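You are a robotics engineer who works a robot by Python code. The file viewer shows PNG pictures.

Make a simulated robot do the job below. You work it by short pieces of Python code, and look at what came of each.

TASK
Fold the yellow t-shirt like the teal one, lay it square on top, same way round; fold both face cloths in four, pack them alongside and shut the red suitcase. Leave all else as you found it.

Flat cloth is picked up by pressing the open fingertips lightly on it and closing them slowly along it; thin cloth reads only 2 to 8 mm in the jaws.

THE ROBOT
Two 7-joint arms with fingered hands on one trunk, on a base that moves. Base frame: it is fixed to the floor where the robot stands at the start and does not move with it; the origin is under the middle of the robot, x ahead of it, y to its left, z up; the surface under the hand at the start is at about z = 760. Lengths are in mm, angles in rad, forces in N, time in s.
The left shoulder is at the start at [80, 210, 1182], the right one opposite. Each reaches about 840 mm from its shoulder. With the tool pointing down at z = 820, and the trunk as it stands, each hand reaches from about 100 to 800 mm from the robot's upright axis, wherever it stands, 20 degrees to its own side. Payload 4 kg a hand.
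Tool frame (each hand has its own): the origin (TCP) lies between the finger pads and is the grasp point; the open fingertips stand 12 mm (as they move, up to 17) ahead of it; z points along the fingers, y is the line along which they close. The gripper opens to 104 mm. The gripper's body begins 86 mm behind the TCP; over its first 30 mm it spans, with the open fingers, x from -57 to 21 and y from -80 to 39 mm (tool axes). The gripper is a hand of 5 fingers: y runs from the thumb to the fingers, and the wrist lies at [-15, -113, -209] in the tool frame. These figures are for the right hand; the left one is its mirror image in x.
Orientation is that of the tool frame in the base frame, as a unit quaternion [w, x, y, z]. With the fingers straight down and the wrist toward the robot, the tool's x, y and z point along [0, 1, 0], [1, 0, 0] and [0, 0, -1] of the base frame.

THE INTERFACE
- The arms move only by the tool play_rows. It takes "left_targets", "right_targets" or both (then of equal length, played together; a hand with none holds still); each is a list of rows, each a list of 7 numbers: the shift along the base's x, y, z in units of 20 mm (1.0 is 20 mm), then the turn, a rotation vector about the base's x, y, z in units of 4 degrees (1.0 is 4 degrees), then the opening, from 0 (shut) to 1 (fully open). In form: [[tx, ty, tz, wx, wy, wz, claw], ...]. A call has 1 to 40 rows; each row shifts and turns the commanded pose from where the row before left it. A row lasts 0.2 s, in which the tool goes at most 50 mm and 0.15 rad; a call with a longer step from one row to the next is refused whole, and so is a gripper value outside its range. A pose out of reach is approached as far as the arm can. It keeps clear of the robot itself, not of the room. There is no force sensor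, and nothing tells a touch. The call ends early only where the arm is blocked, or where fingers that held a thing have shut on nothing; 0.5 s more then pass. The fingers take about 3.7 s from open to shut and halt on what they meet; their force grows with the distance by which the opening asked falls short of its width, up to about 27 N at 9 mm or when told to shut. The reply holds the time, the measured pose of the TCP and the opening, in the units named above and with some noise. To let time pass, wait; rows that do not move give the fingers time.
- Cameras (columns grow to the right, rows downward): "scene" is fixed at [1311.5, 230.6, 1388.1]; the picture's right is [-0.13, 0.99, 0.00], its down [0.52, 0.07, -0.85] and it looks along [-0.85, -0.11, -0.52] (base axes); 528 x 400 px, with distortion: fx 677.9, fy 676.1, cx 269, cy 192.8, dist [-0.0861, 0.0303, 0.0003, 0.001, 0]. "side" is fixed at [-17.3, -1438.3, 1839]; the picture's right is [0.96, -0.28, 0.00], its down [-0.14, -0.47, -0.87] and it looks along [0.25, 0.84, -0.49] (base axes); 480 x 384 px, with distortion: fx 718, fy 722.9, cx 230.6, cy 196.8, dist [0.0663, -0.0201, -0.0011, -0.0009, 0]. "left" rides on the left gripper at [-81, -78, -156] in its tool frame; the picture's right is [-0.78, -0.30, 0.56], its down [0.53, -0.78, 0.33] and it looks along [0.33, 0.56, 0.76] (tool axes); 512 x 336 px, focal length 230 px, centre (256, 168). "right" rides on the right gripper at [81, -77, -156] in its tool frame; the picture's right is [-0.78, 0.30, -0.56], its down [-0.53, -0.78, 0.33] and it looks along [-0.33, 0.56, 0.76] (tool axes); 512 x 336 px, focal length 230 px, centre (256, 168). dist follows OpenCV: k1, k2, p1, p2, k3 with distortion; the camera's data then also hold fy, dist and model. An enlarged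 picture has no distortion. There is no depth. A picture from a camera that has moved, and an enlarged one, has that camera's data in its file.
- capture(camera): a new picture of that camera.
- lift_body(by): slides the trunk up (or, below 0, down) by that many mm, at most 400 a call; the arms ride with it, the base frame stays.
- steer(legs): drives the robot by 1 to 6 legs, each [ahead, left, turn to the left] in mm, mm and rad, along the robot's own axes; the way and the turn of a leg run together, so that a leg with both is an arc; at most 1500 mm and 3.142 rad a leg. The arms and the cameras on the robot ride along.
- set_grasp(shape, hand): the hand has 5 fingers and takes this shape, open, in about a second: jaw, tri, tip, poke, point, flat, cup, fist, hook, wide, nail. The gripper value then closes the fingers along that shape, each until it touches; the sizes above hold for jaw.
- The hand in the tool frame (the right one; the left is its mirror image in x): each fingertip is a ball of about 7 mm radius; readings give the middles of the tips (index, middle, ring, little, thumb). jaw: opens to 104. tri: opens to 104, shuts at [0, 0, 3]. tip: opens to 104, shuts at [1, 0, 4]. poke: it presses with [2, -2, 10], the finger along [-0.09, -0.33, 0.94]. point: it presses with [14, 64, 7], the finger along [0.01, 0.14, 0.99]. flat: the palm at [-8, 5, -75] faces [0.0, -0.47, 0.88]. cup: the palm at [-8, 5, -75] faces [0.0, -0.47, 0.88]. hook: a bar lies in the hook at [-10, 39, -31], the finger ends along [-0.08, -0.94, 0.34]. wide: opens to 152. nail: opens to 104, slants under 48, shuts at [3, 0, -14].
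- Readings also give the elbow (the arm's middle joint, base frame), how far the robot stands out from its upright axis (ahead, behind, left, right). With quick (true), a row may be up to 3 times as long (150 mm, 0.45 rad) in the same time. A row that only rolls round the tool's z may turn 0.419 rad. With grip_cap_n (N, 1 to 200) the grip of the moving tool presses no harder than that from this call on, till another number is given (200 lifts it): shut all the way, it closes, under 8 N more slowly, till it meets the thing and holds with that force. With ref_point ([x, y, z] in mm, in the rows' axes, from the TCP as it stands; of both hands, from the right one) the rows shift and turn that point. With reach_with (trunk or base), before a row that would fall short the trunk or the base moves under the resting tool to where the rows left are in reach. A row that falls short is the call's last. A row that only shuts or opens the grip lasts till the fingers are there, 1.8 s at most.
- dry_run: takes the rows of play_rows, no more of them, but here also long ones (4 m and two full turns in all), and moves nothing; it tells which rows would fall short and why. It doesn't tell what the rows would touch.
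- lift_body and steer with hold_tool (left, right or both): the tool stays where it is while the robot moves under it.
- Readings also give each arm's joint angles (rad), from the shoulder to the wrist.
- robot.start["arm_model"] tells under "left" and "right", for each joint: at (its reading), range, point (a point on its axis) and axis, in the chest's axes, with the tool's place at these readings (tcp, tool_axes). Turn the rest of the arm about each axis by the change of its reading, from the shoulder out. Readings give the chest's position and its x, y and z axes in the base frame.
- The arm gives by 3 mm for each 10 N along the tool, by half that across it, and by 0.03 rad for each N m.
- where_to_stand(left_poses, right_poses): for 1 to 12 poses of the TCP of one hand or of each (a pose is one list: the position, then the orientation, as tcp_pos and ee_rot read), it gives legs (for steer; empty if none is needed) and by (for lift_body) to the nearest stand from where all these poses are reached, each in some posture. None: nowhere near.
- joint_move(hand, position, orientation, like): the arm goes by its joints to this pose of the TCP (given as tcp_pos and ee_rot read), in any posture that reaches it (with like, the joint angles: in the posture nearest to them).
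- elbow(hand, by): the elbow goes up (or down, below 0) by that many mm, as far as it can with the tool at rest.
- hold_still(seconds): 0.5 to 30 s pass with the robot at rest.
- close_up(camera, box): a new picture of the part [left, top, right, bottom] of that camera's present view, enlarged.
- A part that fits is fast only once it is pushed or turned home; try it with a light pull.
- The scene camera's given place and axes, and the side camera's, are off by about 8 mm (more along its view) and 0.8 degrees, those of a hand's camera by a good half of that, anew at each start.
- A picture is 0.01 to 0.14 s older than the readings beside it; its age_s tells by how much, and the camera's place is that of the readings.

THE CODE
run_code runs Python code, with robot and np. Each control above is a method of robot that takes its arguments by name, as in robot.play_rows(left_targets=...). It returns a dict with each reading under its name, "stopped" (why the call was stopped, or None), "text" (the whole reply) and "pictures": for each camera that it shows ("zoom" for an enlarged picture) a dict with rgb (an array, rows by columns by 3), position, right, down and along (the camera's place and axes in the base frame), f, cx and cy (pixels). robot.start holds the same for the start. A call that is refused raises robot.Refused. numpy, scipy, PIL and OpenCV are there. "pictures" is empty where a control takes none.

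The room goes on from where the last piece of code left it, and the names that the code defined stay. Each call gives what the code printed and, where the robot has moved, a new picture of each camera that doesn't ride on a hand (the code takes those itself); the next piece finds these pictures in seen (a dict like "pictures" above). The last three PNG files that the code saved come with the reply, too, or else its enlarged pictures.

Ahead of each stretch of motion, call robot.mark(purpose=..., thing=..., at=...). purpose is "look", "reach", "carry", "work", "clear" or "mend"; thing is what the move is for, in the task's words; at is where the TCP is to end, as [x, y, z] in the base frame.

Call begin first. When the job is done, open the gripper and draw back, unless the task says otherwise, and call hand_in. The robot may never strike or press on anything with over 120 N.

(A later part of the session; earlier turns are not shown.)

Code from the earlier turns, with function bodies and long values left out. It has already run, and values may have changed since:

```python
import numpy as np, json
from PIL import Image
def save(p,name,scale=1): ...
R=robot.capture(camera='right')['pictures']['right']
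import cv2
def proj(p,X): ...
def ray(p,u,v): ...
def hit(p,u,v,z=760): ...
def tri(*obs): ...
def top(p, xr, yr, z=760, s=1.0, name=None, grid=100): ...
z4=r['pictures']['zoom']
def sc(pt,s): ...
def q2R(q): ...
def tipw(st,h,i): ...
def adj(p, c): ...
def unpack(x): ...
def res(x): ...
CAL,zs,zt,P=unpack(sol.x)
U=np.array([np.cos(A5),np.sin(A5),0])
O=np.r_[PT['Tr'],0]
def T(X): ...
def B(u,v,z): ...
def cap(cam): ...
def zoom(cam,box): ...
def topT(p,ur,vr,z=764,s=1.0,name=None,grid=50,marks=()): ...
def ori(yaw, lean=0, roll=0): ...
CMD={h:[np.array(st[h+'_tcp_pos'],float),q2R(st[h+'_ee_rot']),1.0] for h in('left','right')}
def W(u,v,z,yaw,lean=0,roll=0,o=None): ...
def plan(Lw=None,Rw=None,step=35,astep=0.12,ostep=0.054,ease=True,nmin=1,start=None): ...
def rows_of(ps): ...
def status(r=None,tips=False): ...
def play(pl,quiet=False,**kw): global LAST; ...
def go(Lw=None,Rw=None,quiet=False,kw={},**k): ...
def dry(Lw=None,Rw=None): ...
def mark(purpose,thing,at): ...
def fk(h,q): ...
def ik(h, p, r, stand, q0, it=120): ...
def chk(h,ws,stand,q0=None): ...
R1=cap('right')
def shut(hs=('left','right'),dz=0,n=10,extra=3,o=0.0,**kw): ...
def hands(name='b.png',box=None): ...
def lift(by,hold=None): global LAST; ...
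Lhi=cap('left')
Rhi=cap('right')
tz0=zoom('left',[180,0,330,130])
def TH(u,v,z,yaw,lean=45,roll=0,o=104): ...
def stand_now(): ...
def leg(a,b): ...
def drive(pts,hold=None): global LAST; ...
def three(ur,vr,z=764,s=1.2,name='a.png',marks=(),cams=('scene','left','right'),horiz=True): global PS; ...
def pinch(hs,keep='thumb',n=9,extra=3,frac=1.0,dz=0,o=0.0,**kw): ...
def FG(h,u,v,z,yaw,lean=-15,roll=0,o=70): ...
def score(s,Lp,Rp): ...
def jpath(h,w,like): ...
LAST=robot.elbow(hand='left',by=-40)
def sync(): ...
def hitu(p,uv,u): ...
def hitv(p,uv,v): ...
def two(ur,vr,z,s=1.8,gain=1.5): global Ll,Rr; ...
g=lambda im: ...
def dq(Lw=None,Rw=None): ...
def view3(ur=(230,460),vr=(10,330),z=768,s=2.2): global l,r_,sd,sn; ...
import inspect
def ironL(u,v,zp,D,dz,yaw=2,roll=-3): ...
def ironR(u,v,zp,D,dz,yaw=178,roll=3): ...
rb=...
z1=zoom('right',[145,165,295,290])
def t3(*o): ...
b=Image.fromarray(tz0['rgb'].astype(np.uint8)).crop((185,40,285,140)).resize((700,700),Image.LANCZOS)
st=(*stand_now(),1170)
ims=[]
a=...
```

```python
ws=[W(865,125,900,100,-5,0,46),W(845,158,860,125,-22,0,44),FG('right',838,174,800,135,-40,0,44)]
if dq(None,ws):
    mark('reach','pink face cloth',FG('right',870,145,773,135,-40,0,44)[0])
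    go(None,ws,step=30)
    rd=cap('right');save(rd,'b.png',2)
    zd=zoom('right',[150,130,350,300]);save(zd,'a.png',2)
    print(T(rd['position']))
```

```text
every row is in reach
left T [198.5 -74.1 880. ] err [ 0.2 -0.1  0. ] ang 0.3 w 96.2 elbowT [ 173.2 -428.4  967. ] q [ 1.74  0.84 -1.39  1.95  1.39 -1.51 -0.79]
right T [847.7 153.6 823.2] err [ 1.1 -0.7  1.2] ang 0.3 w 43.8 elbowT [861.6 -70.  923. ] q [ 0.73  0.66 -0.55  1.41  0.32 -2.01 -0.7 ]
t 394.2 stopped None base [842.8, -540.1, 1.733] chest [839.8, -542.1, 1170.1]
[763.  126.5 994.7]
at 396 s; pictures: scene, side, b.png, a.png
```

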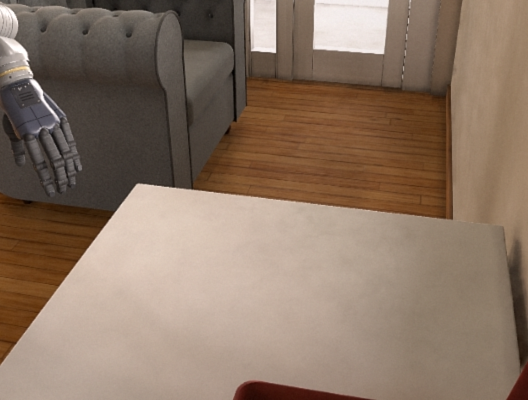

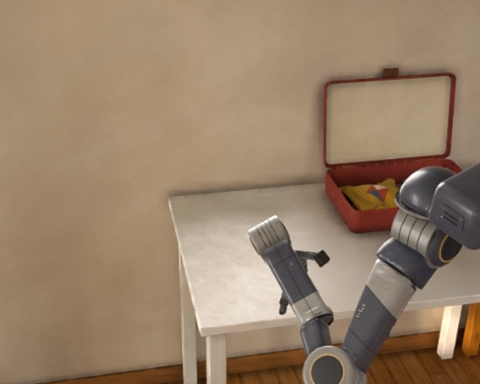

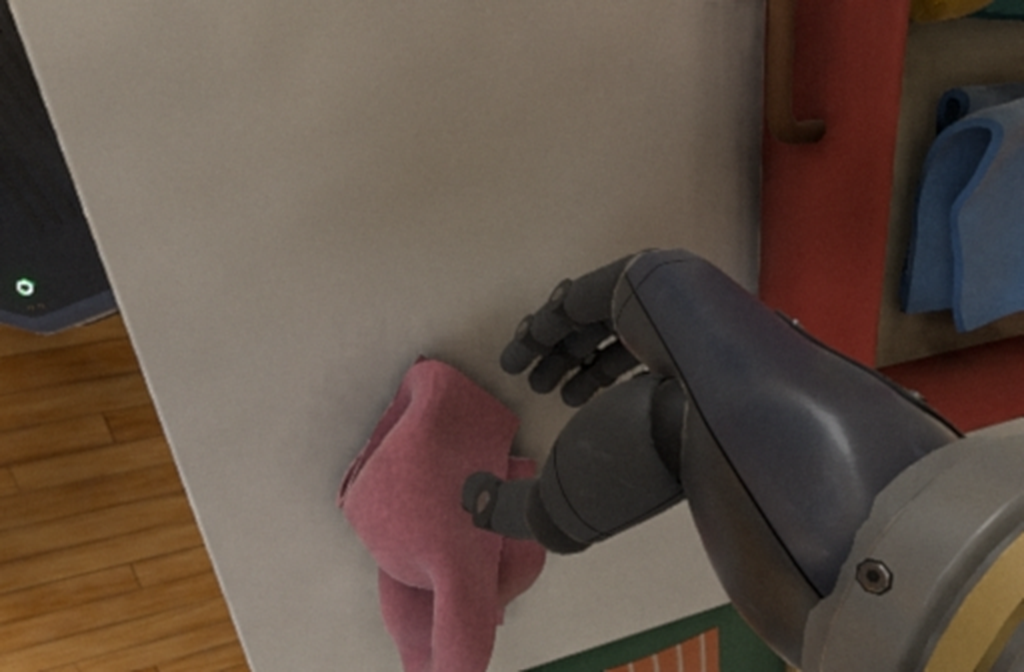

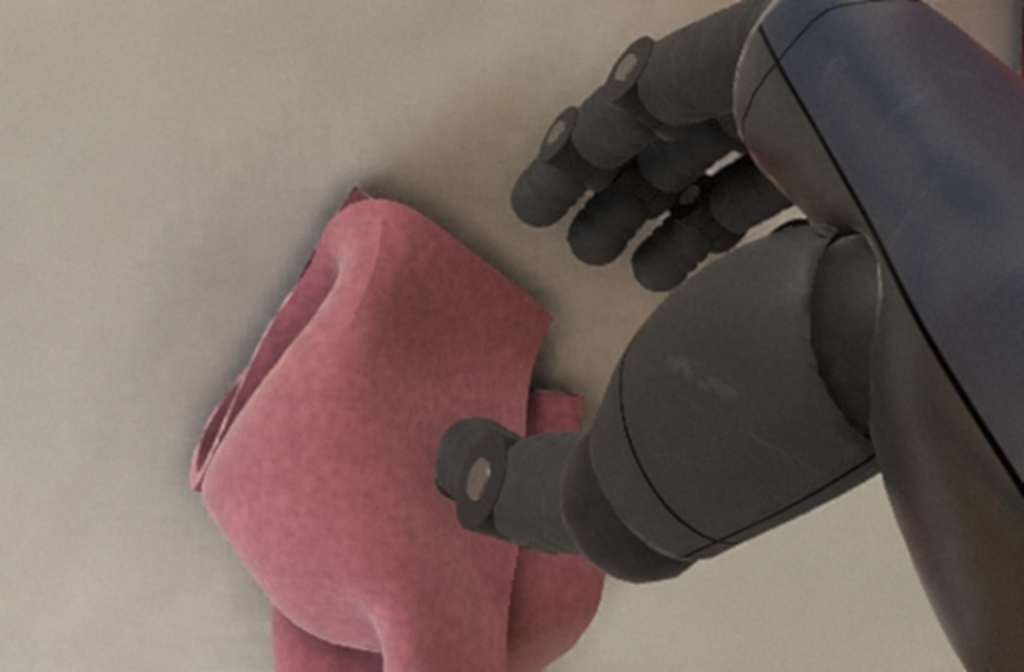

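```python
C1=t3((z1,*sc((420,156),2)),(rb,*sc((305,629),2)),(zd,*sc((551,320),2)))
def curve(pa,A,pb,Bp,s=2):
    Bp=np.array(Bp,float);tt=np.linspace(0,len(Bp)-1,200);Bd=np.c_[np.interp(tt,range(len(Bp)),Bp[:,0]),np.interp(tt,range(len(Bp)),Bp[:,1])]
    for a in A:
        best=min((tri((pa,*sc(a,s)),(pb,*sc(b,s))) for b in Bd),key=lambda x:x[1][0]);print(a,T(best[0]),np.round(best[1],1))
curve(zd,[(515,290),(475,260),(440,232),(410,207)],z1,[(420,156),(360,159),(300,167),(250,173),(222,182),(200,205)])
print('other edge');curve(zd,[(535,365),(527,410),(518,550),(508,640)],z1,[(420,156),(450,190),(480,208),(580,245),(650,290),(720,315)])
print('low corner');t3((zd,*sc((356,186),2)),(z1,*sc((178,248),2)))
```

```text
[876.8 167.6 770.8] [0.6 0.8 1.1]
(515, 290) [865.  159.7 772.4] [0. 0.]
(475, 260) [852.1 149.7 777.3] [0.1 0.1]
(440, 232) [841.6 141.9 780.2] [0. 0.]
(410, 207) [833.8 135.7 780. ] [0. 0.]
other edge
(535, 365) [890.3 162.8 768.9] [0. 0.]
(527, 410) [897.9 157.4 778.3] [0.1 0.1]
(518, 550) [919.  146.2 804.8] [0.1 0.1]
(508, 640) [935.3 139.4 814.6] [0. 0.]
low corner
[832.5 123.6 757.9] [0.2 0.2]
at 396 s; pictures: none, as the robot has not moved
```

```python
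ws=[FG('right',843,173,780,128,-46,0,60),FG('right',845,170,768.5,127,-48,0,62),FG('right',856,156,768.5,127,-48,0,62),FG('right',865,143,769.5,127,-48,0,62)]
if dq(None,ws):
    go(None,ws,step=9)
    status(tips=True)
    zd=zoom('right',[150,130,350,300]);save(zd,'a.png',2)
```

```text
every row is in reach
left T [198.5 -74.1 880. ] err [ 0.2 -0.1  0. ] ang 0.3 w 96.2 elbowT [ 173.2 -428.4  967. ] q [ 1.74  0.84 -1.39  1.95  1.39 -1.51 -0.79]
right T [872.4 120.  801.7] err [0.1 0.  0.9] ang 0.5 w 62.6 elbowT [900.2 -86.8 930. ] q [ 0.94  0.69 -0.85  1.38  0.43 -2.01 -0.5 ]
t 400.4 stopped None base [842.8, -540.1, 1.733] chest [839.9, -542.2, 1170.0]
left T [198.5 -74.1 880. ] err [ 0.2 -0.1  0. ] ang 0.3 w 96.2 elbowT [ 173.2 -428.4  967. ] q [ 1.74  0.84 -1.39  1.95  1.39 -1.51 -0.79]
   tips [[-6.0, 58.4, 3.1], [10.9, 58.9, 3.7], [28.0, 59.9, -0.1], [43.5, 57.3, -19.8], [0.0, -60.3, 0.6]] z [870.0, 869.3, 873.1, 892.8, 872.4]
right T [872.4 120.  801.7] err [0.1 0.  0.9] ang 0.5 w 62.6 elbowT [900.2 -86.8 930. ] q [ 0.94  0.69 -0.85  1.38  0.43 -2.01 -0.5 ]
   tips [[6.2, 38.2, 4.2], [-11.1, 37.7, 4.1], [-27.9, 38.2, -0.2], [-41.8, 40.6, -12.9], [0.1, -38.3, 3.0]] z [763.6, 764.0, 766.4, 773.0, 821.1]
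t 400.4 stopped None base [842.8, -540.1, 1.733] chest [839.9, -542.2, 1170.0]
at 401 s; pictures: scene, side, a.png
```

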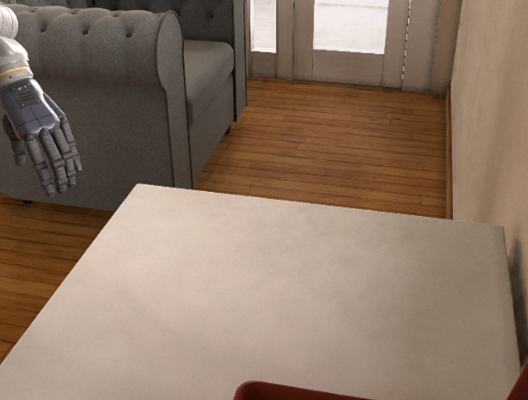

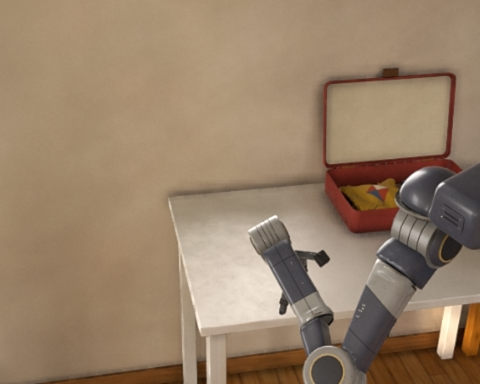

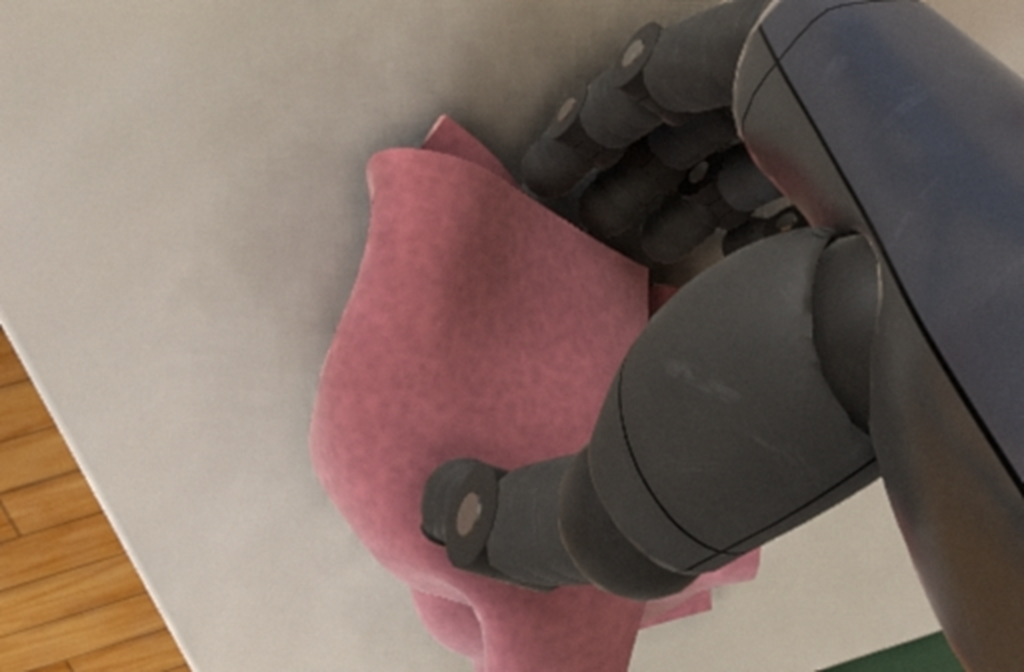

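```python
mark('reach','pink face cloth',B(868,135,782))
ws=[FG('right',865,143,768,127,-48,0,50),FG('right',866,141.5,768,127,-46,0,34),FG('right',867,140,770,127,-44,0,18),FG('right',867,140,773,127,-42,0,0)]
pl=plan(None,ws,step=6,ostep=0.05,ease=False);pl['right']+=[pl['right'][-1]]*3
play(pl);status(tips=True)
zd=zoom('right',[150,130,350,300]);save(zd,'a.png',2)
```

```text
left T [198.5 -74.1 879.9] err [ 0.2 -0.1 -0.1] ang 0.3 w 96.2 elbowT [ 173.2 -428.4  967. ] q [ 1.74  0.84 -1.39  1.95  1.39 -1.51 -0.79]
right T [862.9 132.7 782.2] err [ 0.6 -0.3  1.2] ang 0.6 w 7.8 elbowT [893.9 -95.3 923. ] q [ 0.95  0.65 -0.83  1.38  0.44 -1.9  -0.52]
t 405.3 stopped None base [842.8, -540.1, 1.733] chest [839.9, -542.3, 1170.0]
left T [198.5 -74.1 879.9] err [ 0.2 -0.1 -0.1] ang 0.3 w 96.2 elbowT [ 173.2 -428.4  967. ] q [ 1.74  0.84 -1.39  1.95  1.39 -1.51 -0.79]
   tips [[-6.0, 58.4, 3.1], [10.9, 58.9, 3.7], [28.0, 59.9, -0.1], [43.5, 57.3, -19.8], [0.0, -60.3, 0.6]] z [869.9, 869.2, 873.0, 892.7, 872.3]
right T [862.9 132.7 782.2] err [ 0.6 -0.3  1.2] ang 0.6 w 7.8 elbowT [893.9 -95.3 923. ] q [ 0.95  0.65 -0.83  1.38  0.44 -1.9  -0.52]
   tips [[5.1, 12.3, 2.9], [-11.4, 11.8, 3.0], [-27.9, 7.3, -0.5], [-42.8, 8.7, -11.1], [0.9, -3.4, 0.0]] z [764.8, 764.9, 770.4, 777.2, 777.5]
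t 405.3 stopped None base [842.8, -540.1, 1.733] chest [839.9, -542.3, 1170.0]
at 406 s; pictures: scene, side, a.png
```

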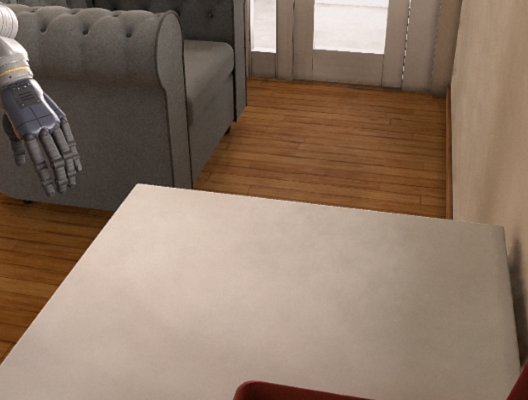

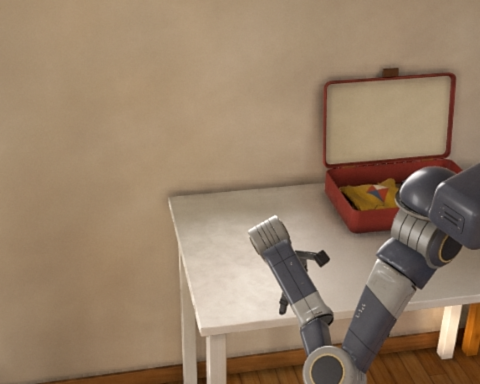

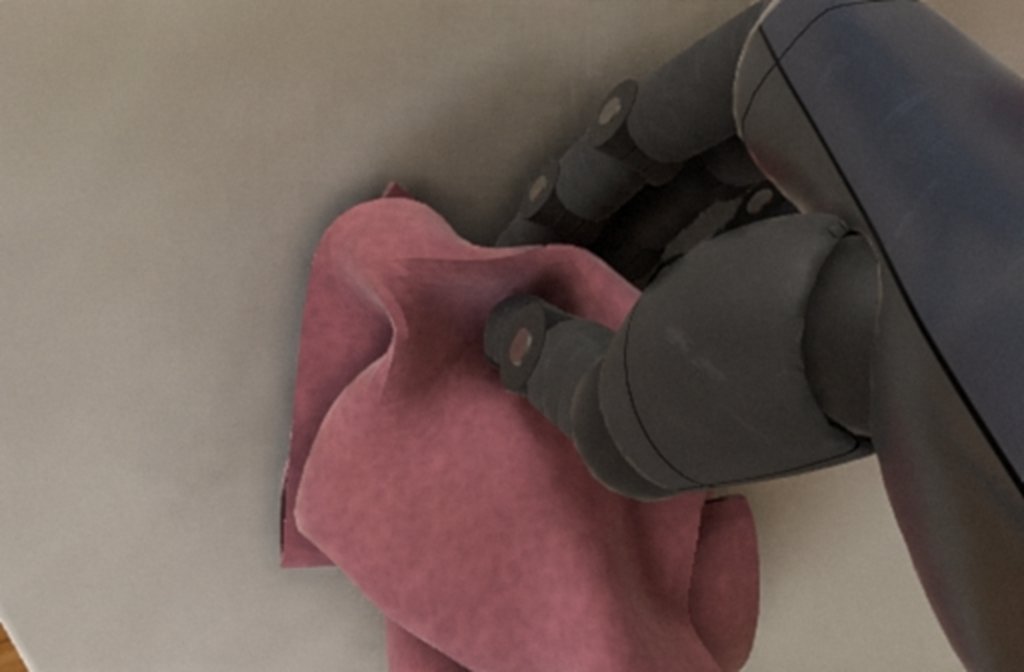

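```python
ws=[W(858,135,810,127,-38),W(835,138,880,128,-20),W(760,145,1010,130,10),W(660,150,1120,130,30)]
if dq(None,ws):
    mark('carry','pink face cloth',B(660,150,1120))
    go(None,ws,step=35)
    rd=cap('right');save(rd,'b.png',2)
    sd=zoom('side',[300,100,480,300]);save(sd,'a.png',2)
```

```text
every row is in reach
left T [198.4 -74.1 879.9] err [ 0.1 -0.1 -0.1] ang 0.3 w 96.2 elbowT [ 173.2 -428.4  967. ] q [ 1.74  0.84 -1.39  1.95  1.39 -1.51 -0.79]
right T [ 660.2  149.9 1121.3] err [ 0.2 -0.1  1.3] ang 0.3 w 2.2 elbowT [918.4 -42.  973. ] q [ 0.9   0.91 -0.55  2.21  1.04 -1.56  0.14]
t 411.8 stopped None base [842.8, -540.1, 1.733] chest [839.7, -542.3, 1169.8]
at 413 s; pictures: scene, side, b.png, a.png
```

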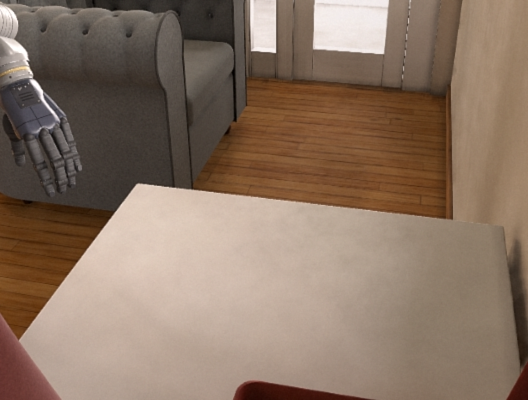

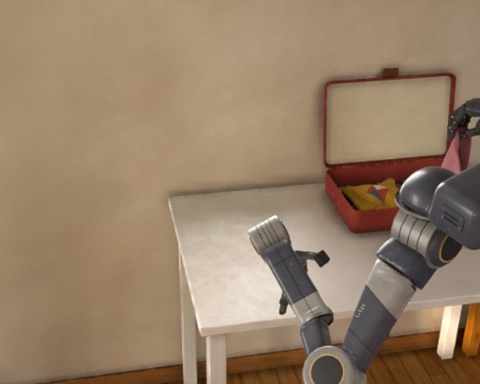

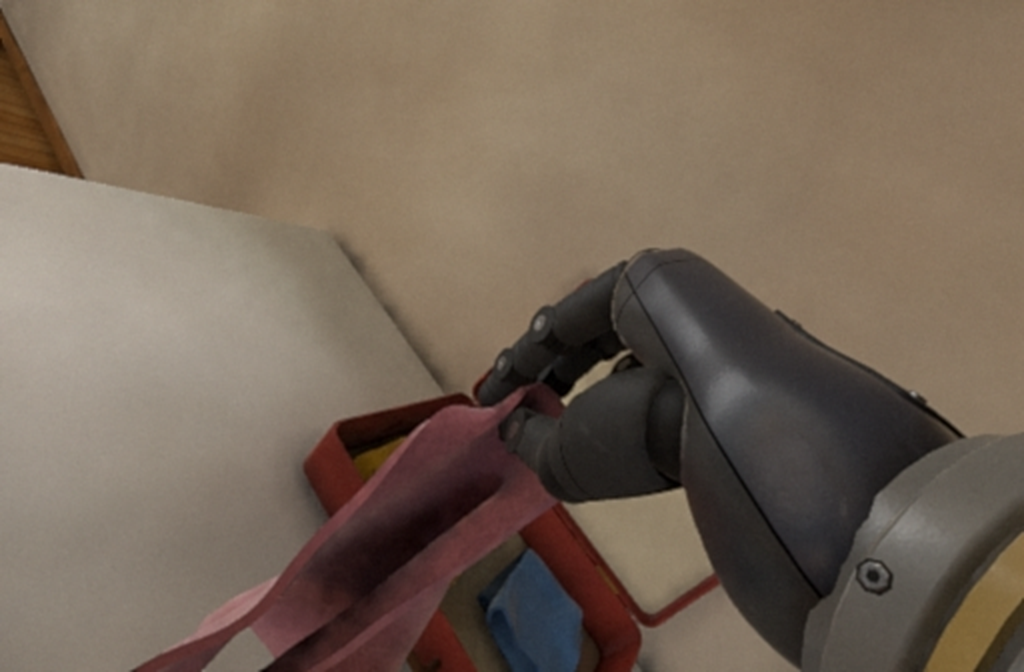

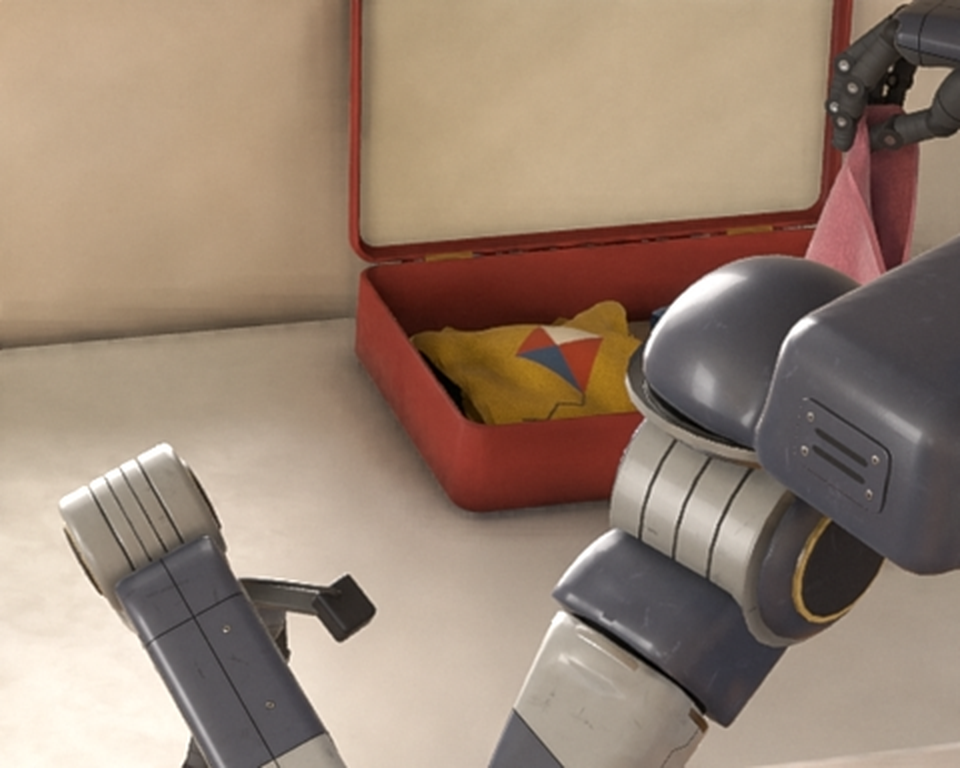

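```python
mark('carry','pink face cloth',B(430,230,1115))
def rebase():
    for h in CMD:
        d=np.array(LAST[h+'_tcp_pos'])-CMD[h][0];CMD[h][0]=CMD[h][0]+np.array([d[0],d[1],0])
drive([(370,-290,90)]);rebase()
ws=[W(430,230,1115,125,30)]
if dq(None,ws):
    go(None,ws,step=35)
    robot.hold_still(seconds=1.0)
    sn=cap('scene');save(sn,'b.png',2)
    sd=zoom('side',[270,90,470,300]);save(sd,'a.png',2)
    ll=cap('left');rr=cap('right');Image.fromarray(np.vstack([ll['rgb'],rr['rgb']])).resize((896,1176),Image.LANCZOS).save('c.png')
```

```text
[[ 79.14 214.5   -0.25]]
stand [ 364.6 -291.3   90.1]
left T [ 51.3  68.5 879.4] err [ 3.   3.5 -0.6] ang 0.3 w 96.2 elbowT [ -60.5 -269.2  967. ] q [ 1.74  0.84 -1.39  1.95  1.39 -1.51 -0.79]
right T [ 554.2  171.4 1120.7] err [3.3 2.5 0.7] ang 0.3 w 2.2 elbowT [757.  -79.2 972. ] q [ 0.9   0.91 -0.55  2.21  1.04 -1.56  0.13]
t 416.2 stopped None base [620.6, -470.1, 1.485] chest [618.9, -468.5, 1169.8]
every row is in reach
left T [ 51.7  68.1 879.8] err [ 0.4 -0.4 -0.2] ang 0.2 w 96.2 elbowT [ -59.5 -269.1  967. ] q [ 1.74  0.84 -1.39  1.95  1.39 -1.51 -0.79]
right T [ 432.   229.3 1116. ] err [ 1.9 -0.9  1. ] ang 0.5 w 2.2 elbowT [713.9 -10.7 996. ] q [ 0.56  1.   -0.71  2.    0.83 -1.38  0.22]
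t 419.2 stopped None base [620.5, -470.1, 1.485] chest [619.4, -468.6, 1170.0]
at 424 s; pictures: scene, side, b.png, a.png, c.png
```

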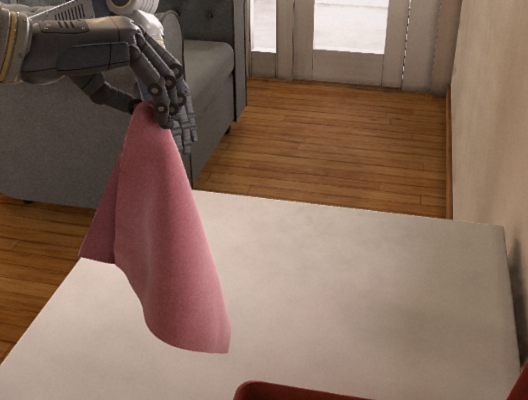

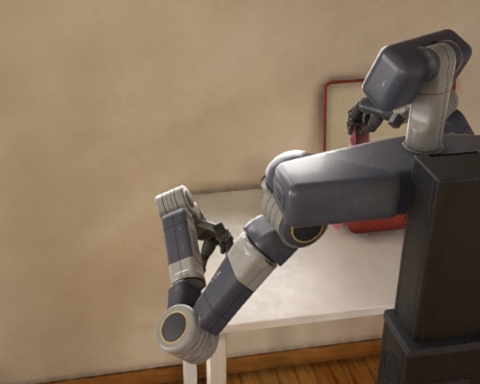

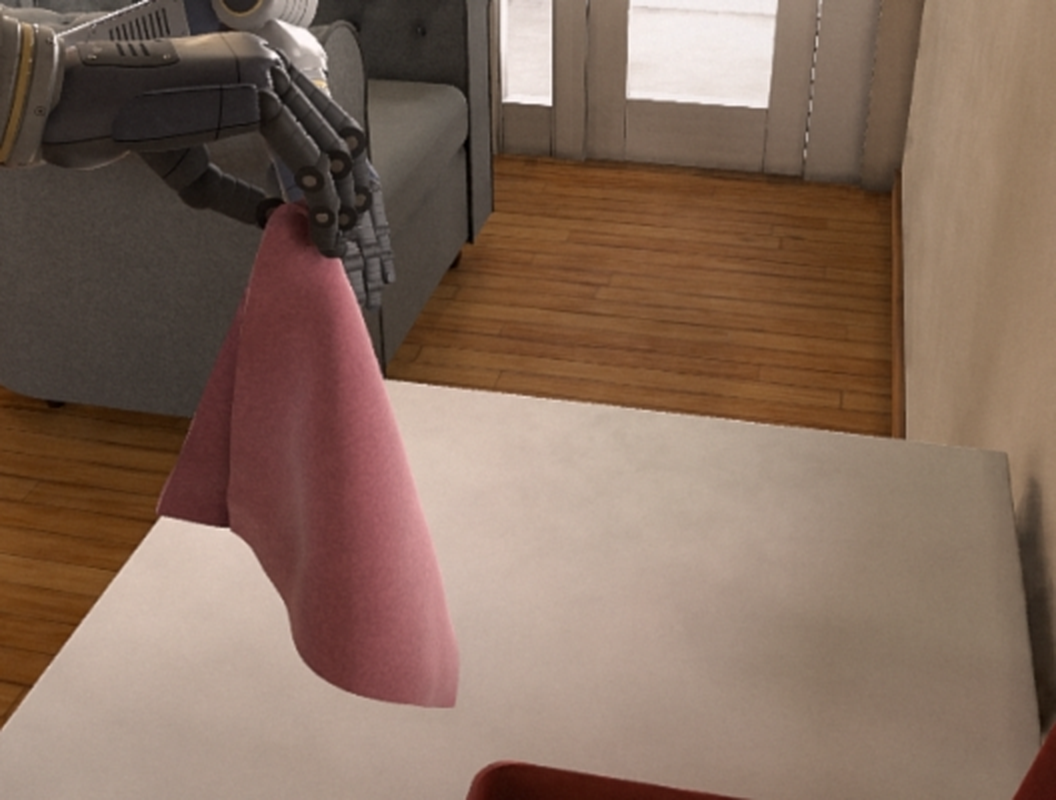

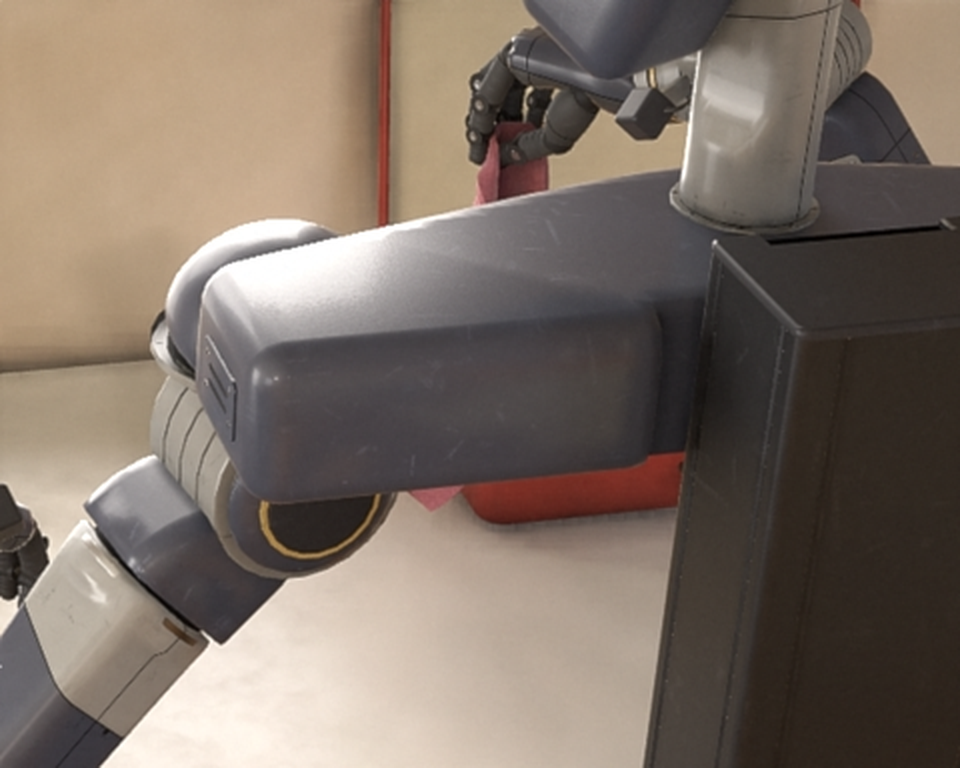

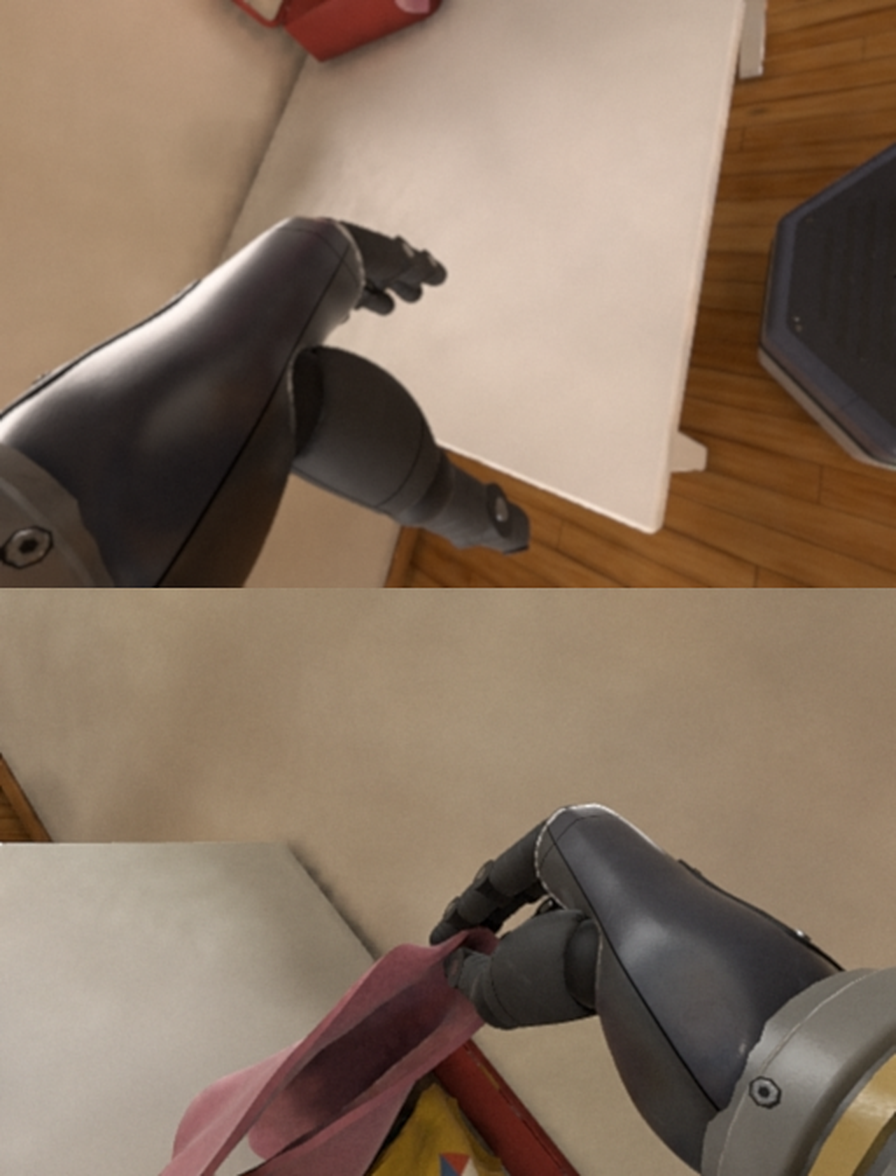

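```python
G=np.array(LAST['right_tcp_pos'])
print('bottom');Xb=t3((sn,*sc((455,707),2)),(sd,*sc((431,511),2)));print(np.linalg.norm(Xb-G))
for nm,px in (('left wing',(160,515)),('right wing',(231,527))):
    for u in range(340,520,20):
        X=hitu(sn,*sc(px,2),u)
        print(nm,np.round(T(X) if abs(X[1]-T(X)[1])>0 else X),round(np.linalg.norm(X-G)),proj(rr,X).round())
print('edge');curve(rr,[(300/1.75*2,(1070-588)/1.75*2),(250/1.75*2,(1112-588)/1.75*2),(175/1.75*2,(1170-588)/1.75*2)],sn,[(270,215),(250,290),(205,400),(160,510)])
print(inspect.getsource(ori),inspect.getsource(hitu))
zs=zoom('scene',[50,80,250,370]);save(zs,'a.png',2)
```

```text
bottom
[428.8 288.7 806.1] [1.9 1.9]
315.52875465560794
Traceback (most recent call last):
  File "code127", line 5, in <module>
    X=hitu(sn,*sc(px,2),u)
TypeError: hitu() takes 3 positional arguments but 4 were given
at 424 s; pictures: none, as the robot has not moved
```

```python
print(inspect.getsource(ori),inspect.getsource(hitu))
def atu(p,px,u):
    d=ray(p,*px);return p['position']+d*(u-(p['position']-O)@U)/(d@U)
for nm,px in (('left wing',(160,515)),('right wing',(231,527))):
    for u in range(340,520,20):
        X=atu(sn,sc(px,2),u)
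        print(nm,T(X),round(np.linalg.norm(X-G)),proj(rr,X).round())
print('edge');curve(rr,[(300/1.75*2,(1070-588)/1.75*2),(250/1.75*2,(1112-588)/1.75*2),(175/1.75*2,(1170-588)/1.75*2)],sn,[(270,215),(250,290),(205,400),(160,510)])
zs=zoom('scene',[50,80,250,370]);save(zs,'a.png',2)
```

```text
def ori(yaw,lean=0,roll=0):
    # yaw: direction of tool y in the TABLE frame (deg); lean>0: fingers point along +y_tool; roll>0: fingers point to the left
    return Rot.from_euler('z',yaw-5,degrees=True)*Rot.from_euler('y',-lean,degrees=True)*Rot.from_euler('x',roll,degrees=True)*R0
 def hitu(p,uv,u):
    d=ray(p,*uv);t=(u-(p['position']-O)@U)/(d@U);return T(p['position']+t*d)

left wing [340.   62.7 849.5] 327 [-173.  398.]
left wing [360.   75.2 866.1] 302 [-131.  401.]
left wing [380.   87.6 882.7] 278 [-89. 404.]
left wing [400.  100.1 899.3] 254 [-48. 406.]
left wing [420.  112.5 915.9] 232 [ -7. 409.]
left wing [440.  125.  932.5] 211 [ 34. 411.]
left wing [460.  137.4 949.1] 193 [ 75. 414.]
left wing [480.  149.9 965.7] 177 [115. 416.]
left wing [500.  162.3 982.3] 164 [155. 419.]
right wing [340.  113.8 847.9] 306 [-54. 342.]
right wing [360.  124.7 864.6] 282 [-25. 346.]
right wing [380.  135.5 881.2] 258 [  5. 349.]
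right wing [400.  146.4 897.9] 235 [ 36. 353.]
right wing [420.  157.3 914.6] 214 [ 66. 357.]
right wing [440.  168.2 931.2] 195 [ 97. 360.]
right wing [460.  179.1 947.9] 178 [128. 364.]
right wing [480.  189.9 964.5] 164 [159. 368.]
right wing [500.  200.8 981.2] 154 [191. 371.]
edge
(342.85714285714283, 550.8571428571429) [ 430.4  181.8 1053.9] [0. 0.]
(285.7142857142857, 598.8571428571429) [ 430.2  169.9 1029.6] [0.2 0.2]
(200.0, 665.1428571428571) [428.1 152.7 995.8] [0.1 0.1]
at 426 s; pictures: a.png
```

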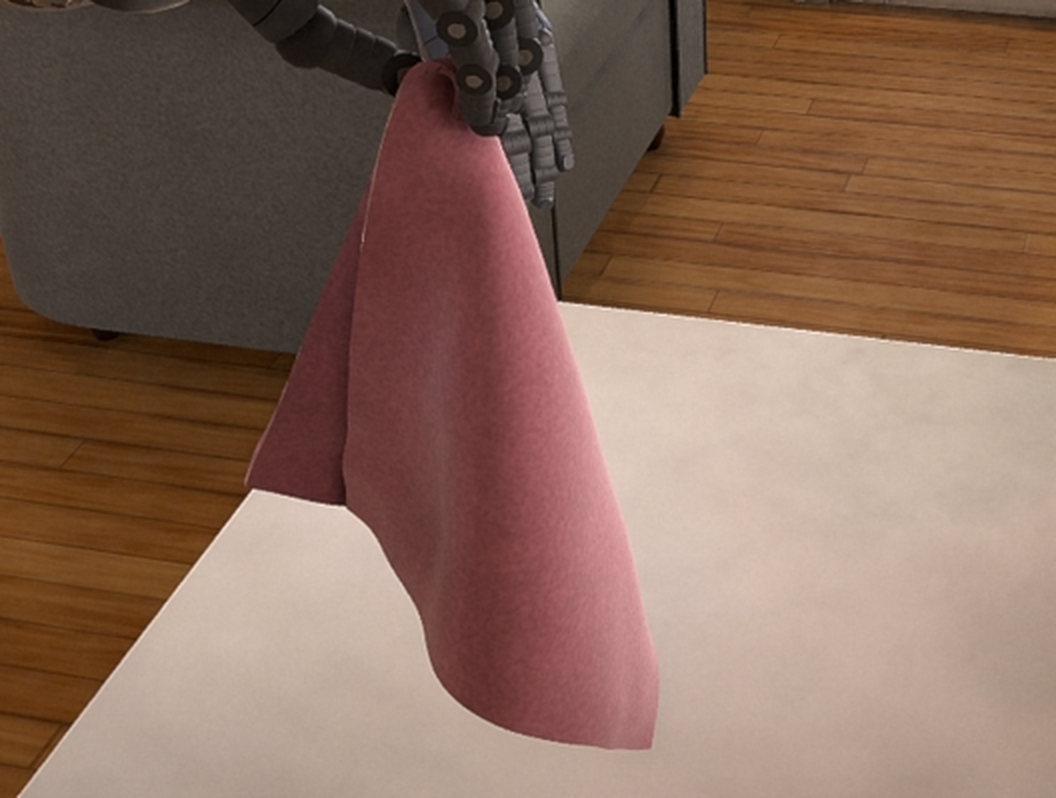

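```python
st=(*stand_now(),1170)
Rw=[W(390,270,1108,105,30),W(350,300,1100,85,30)]
Lw=[W(130,130,915,80,5,-25,70),W(250,194,948,138,0,-64,46)]
L2=[W(296,245,914,138,0,-64,46)];R2=[Rw[-1]]
L3=[W(230,240,950,115,12,-40),W(150,235,1025,82,25,0)];R3=[W(352,265,1070,92,28),W(349,235,1025,98,25)]
L4=[W(150,250,985,82,20),W(150,330,900,82,15),W(150,345,880,82,20),W(150,290,860,82,35),W(150,225,785,82,45)]
R4=[W(349,250,985,98,20),W(349,330,900,98,15),W(349,345,880,98,20),W(349,290,860,98,35),W(349,225,785,98,45)]
dq(Lw+L2+L3+L4,Rw+R2+R3+R4)
chk('left',Lw+L2+L3+L4,st);chk('right',Rw+R3+R4,st)
```

```text
left hand would fall short: row 4, 5, 6, 7, 8, 9 (row 4: joint 1 at its end (1 is at the shoulder); short by 15.0 mm and 0.122 rad
  left [130. 130. 915.] err 0 0 lim 0.76 q [ 1.42  0.46 -1.03  2.    1.04 -1.54 -0.01] elbow [  29. -211.  898.]
  left [250. 194. 948.] err 0 0 lim 0.70 q [ 1.09 -0.45 -1.08  2.18 -0.07 -0.75  0.94] elbow [ 271. -293.  904.]
  left [296. 245. 914.] err 0 0 lim 0.71 q [ 1.32 -0.33 -1.47  1.92 -0.35 -0.65  1.29] elbow [ 245. -257.  887.]
  left [230. 240. 950.] err 65 8 lim 0.98 q [ 1.84 -0.8  -1.59  2.05 -0.   -1.24 -0.15] elbow [ 367. -176.  960.]
  left [ 150.  235. 1025.] err 182 28 lim 0.98 q [ 1.84 -1.12 -1.73  2.23 -0.27 -1.64 -1.24] elbow [ 420. -162. 1037.]
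  left [150. 250. 985.] err 186 26 lim 0.98 q [ 1.84 -1.12 -1.66  2.13 -0.3  -1.55 -1.23] elbow [ 420. -162. 1038.]
  left [150. 330. 900.] err 256 31 lim 0.98 q [ 1.84 -1.06 -1.59  1.81 -0.25 -1.32 -1.2 ] elbow [ 413. -164. 1024.]
  left [150. 345. 880.] err 258 30 lim 0.98 q [ 1.84 -0.93 -1.58  1.75 -0.04 -1.23 -1.18] elbow [ 392. -169.  990.]
  left [150. 290. 860.] err 115 13 lim 0.98 q [ 1.84 -0.42 -1.57  1.76  0.55 -0.86 -1.03] elbow [ 277. -201.  896.]
  left [150. 225. 785.] err 0 0 lim 0.56 q [ 1.02 -0.26 -0.6   1.61  1.44 -0.55 -1.67] elbow [ 228. -271.  884.]
  right [ 390.  270. 1108.] err 0 0 lim 0.71 q [ 0.38  1.2  -1.    1.88  0.39 -1.43  0.79] elbow [ 694.   37. 1052.]
  right [ 350.  300. 1100.] err 0 0 lim 0.84 q [ 0.06  1.3  -1.08  1.6   0.1  -1.69  1.1 ] elbow [ 610.   72. 1081.]
  right [ 352.  265. 1070.] err 0 0 lim 0.81 q [ 0.22  1.35 -1.27  1.78  0.28 -1.62  1.22] elbow [ 656.   67. 1099.]
  right [ 349.  235. 1025.] err 0 0 lim 0.75 q [ 0.32  1.38 -1.45  1.89  0.37 -1.51  1.34] elbow [ 686.   60. 1112.]
  right [349. 250. 985.] err 0 0 lim 0.71 q [ 0.32  1.33 -1.48  1.79  0.4  -1.42  1.31] elbow [ 685.   57. 1098.]
  right [349. 330. 900.] err 0 0 lim 0.57 q [ 0.25  1.2  -1.47  1.38  0.38 -1.12  1.15] elbow [ 663.   52. 1059.]
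  right [349. 345. 880.] err 0 0 lim 0.56 q [ 0.24  1.07 -1.43  1.33  0.18 -1.04  1.16] elbow [ 658.   37. 1025.]
  right [349. 290. 860.] err 0 0 lim 0.57 q [ 0.39  0.68 -1.46  1.54 -0.48 -1.    1.3 ] elbow [664. -47. 936.]
  right [349. 225. 785.] err 0 0 lim 0.66 q [ 0.77  0.2  -1.7   1.45 -1.32 -0.75  1.63] elbow [ 633. -182.  877.]
at 428 s; pictures: scene, side
```

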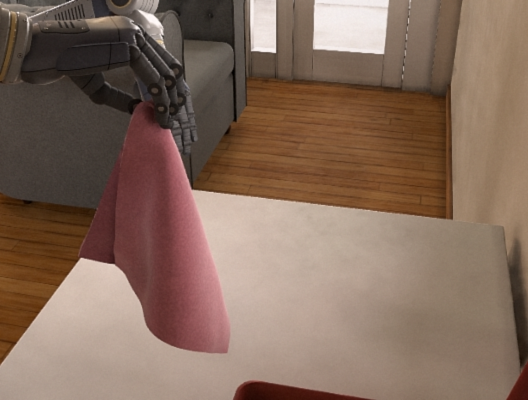

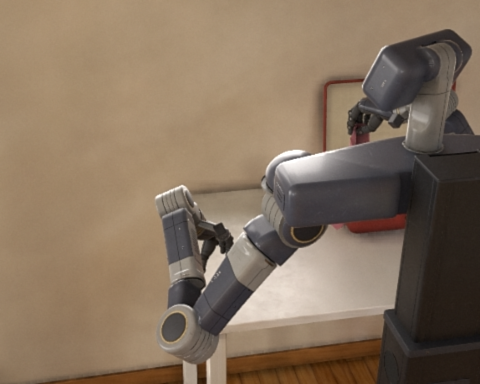

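```python
def trial(dv,du=0,roll=-60,yawL=138,v0=270):
    Rw=[W(390+du/2,270+dv/2,1108,105,30),W(350+du,300+dv,1100,85,30)]
    Lw=[W(110+du/2,200+dv/2,925,70,10,-15,70),W(250+du,194+dv,948,yawL,0,roll,46)]
    L2=[W(296+du,245+dv,914,yawL,0,roll,46)];R2=[Rw[-1]]
    L3=[W(230+du,250+dv,950,115,12,-40),W(150+du,v0+30,1025,82,25,0)];R3=[W(352+du,280+dv,1070,92,28),W(349+du,v0+30,1025,98,25)]
    L4=[W(150+du,v0+15,985,82,20),W(150+du,v0+95,900,82,15),W(150+du,v0+110,880,82,20),W(150+du,v0+55,860,82,35),W(150+du,v0-10,785,82,45)]
    R4=[W(349+du,v0+15,985,98,20),W(349+du,v0+95,900,98,15),W(349+du,v0+110,880,98,20),W(349+du,v0+55,860,98,35),W(349+du,v0-10,785,98,45)]
    print(dv,du,roll,yawL,end=' ');dq(Lw+L2+L3+L4,Rw+R2+R3+R4)
    return Lw+L2+L3+L4
for dv in (60,100,130):
    for roll in(-60,-45):
        w=trial(dv,0,roll)
chk('left',trial(100),st)
```

```text
60 0 -60 138 every row is in reach
60 0 -45 138 every row is in reach
100 0 -60 138 every row is in reach
100 0 -45 138 every row is in reach
130 0 -60 138 every row is in reach
130 0 -45 138 every row is in reach
100 0 -60 138 every row is in reach
  left [110. 250. 925.] err 0 0 lim 0.61 q [ 1.14  0.92 -1.13  1.59  1.25 -1.16 -0.13] elbow [ -65. -134.  982.]
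  left [250. 294. 948.] err 0 0 lim 0.57 q [ 0.63  0.34 -0.97  1.87 -0.17 -0.99  1.71] elbow [  88. -150.  884.]
  left [296. 345. 914.] err 0 0 lim 0.62 q [ 0.28  0.43 -0.75  1.58 -0.3  -0.88  1.87] elbow [ 110. -110.  892.]
  left [230. 350. 950.] err 0 0 lim 0.48 q [ 0.6   0.67 -0.87  1.62  0.32 -0.97  1.04] elbow [ 43. -77. 928.]
  left [ 150.  300. 1025.] err 0 0 lim 0.59 q [ 0.88  0.94 -1.01  1.85  0.56 -1.18  0.39] elbow [-38. -77. 985.]
  left [150. 285. 985.] err 0 0 lim 0.60 q [ 0.91  0.88 -1.07  1.85  0.55 -1.21  0.37] elbow [-34. -91. 972.]
  left [150. 365. 900.] err 0 0 lim 0.48 q [ 0.73  0.91 -1.08  1.4   0.56 -0.96  0.31] elbow [-12. -53. 980.]
  left [150. 380. 880.] err 0 0 lim 0.43 q [ 0.73  0.85 -1.1   1.36  0.49 -0.8   0.3 ] elbow [ -4. -63. 965.]
  left [150. 325. 860.] err 0 0 lim 0.57 q [ 1.07  0.47 -1.26  1.59  0.28 -0.48  0.19] elbow [  31. -168.  901.]
  left [150. 260. 785.] err 0 0 lim 0.96 q [ 1.78  0.37 -2.    1.52  0.84  0.07 -0.49] elbow [  46. -256.  894.]
at 432 s; pictures: scene, side
```

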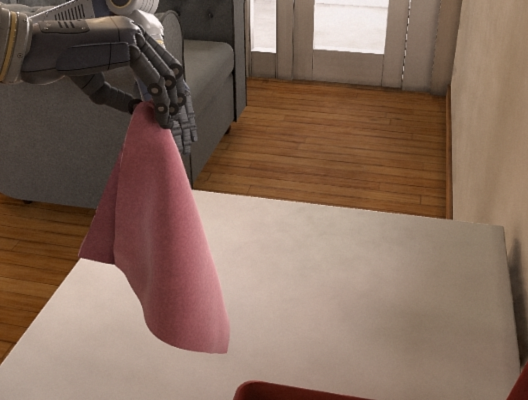

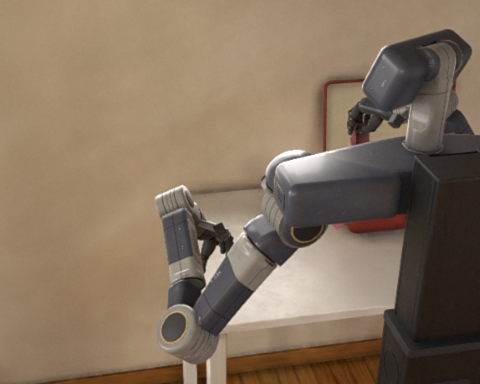

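```python
Rw=[W(390,315,1108,105,30),W(350,390,1100,85,30)]
Lw=[W(110,215,925,70,10,-15,70),W(236,270,955,138,0,-60,46)]
if dq(Lw,Rw):
    mark('reach','pink face cloth',B(296,335,914))
    go(Lw,Rw,step=25,astep=0.1)
    sn=cap('scene');save(sn,'b.png',2)
    ll=cap('left');rr=cap('right');Image.fromarray(np.vstack([ll['rgb'],rr['rgb']])).resize((1024,1344),Image.LANCZOS).save('c.png')
```

```text
every row is in reach
left T [236.4 269.6 954.1] err [ 0.4 -0.5 -0.9] ang 0.2 w 45.8 elbowT [  98.1 -178.   877. ] q [ 0.75  0.25 -1.02  1.99 -0.16 -1.01  1.61]
right T [ 351.4  389.2 1100.6] err [ 1.4 -1.   0.6] ang 0.4 w 2.0 elbowT [ 576.4   69.6 1067. ] q [-0.04  1.26 -0.86  1.28 -0.   -1.43  0.9 ]
t 439.8 stopped None base [620.5, -470.1, 1.485] chest [619.7, -467.8, 1170.0]
at 441 s; pictures: scene, side, b.png, c.png
```

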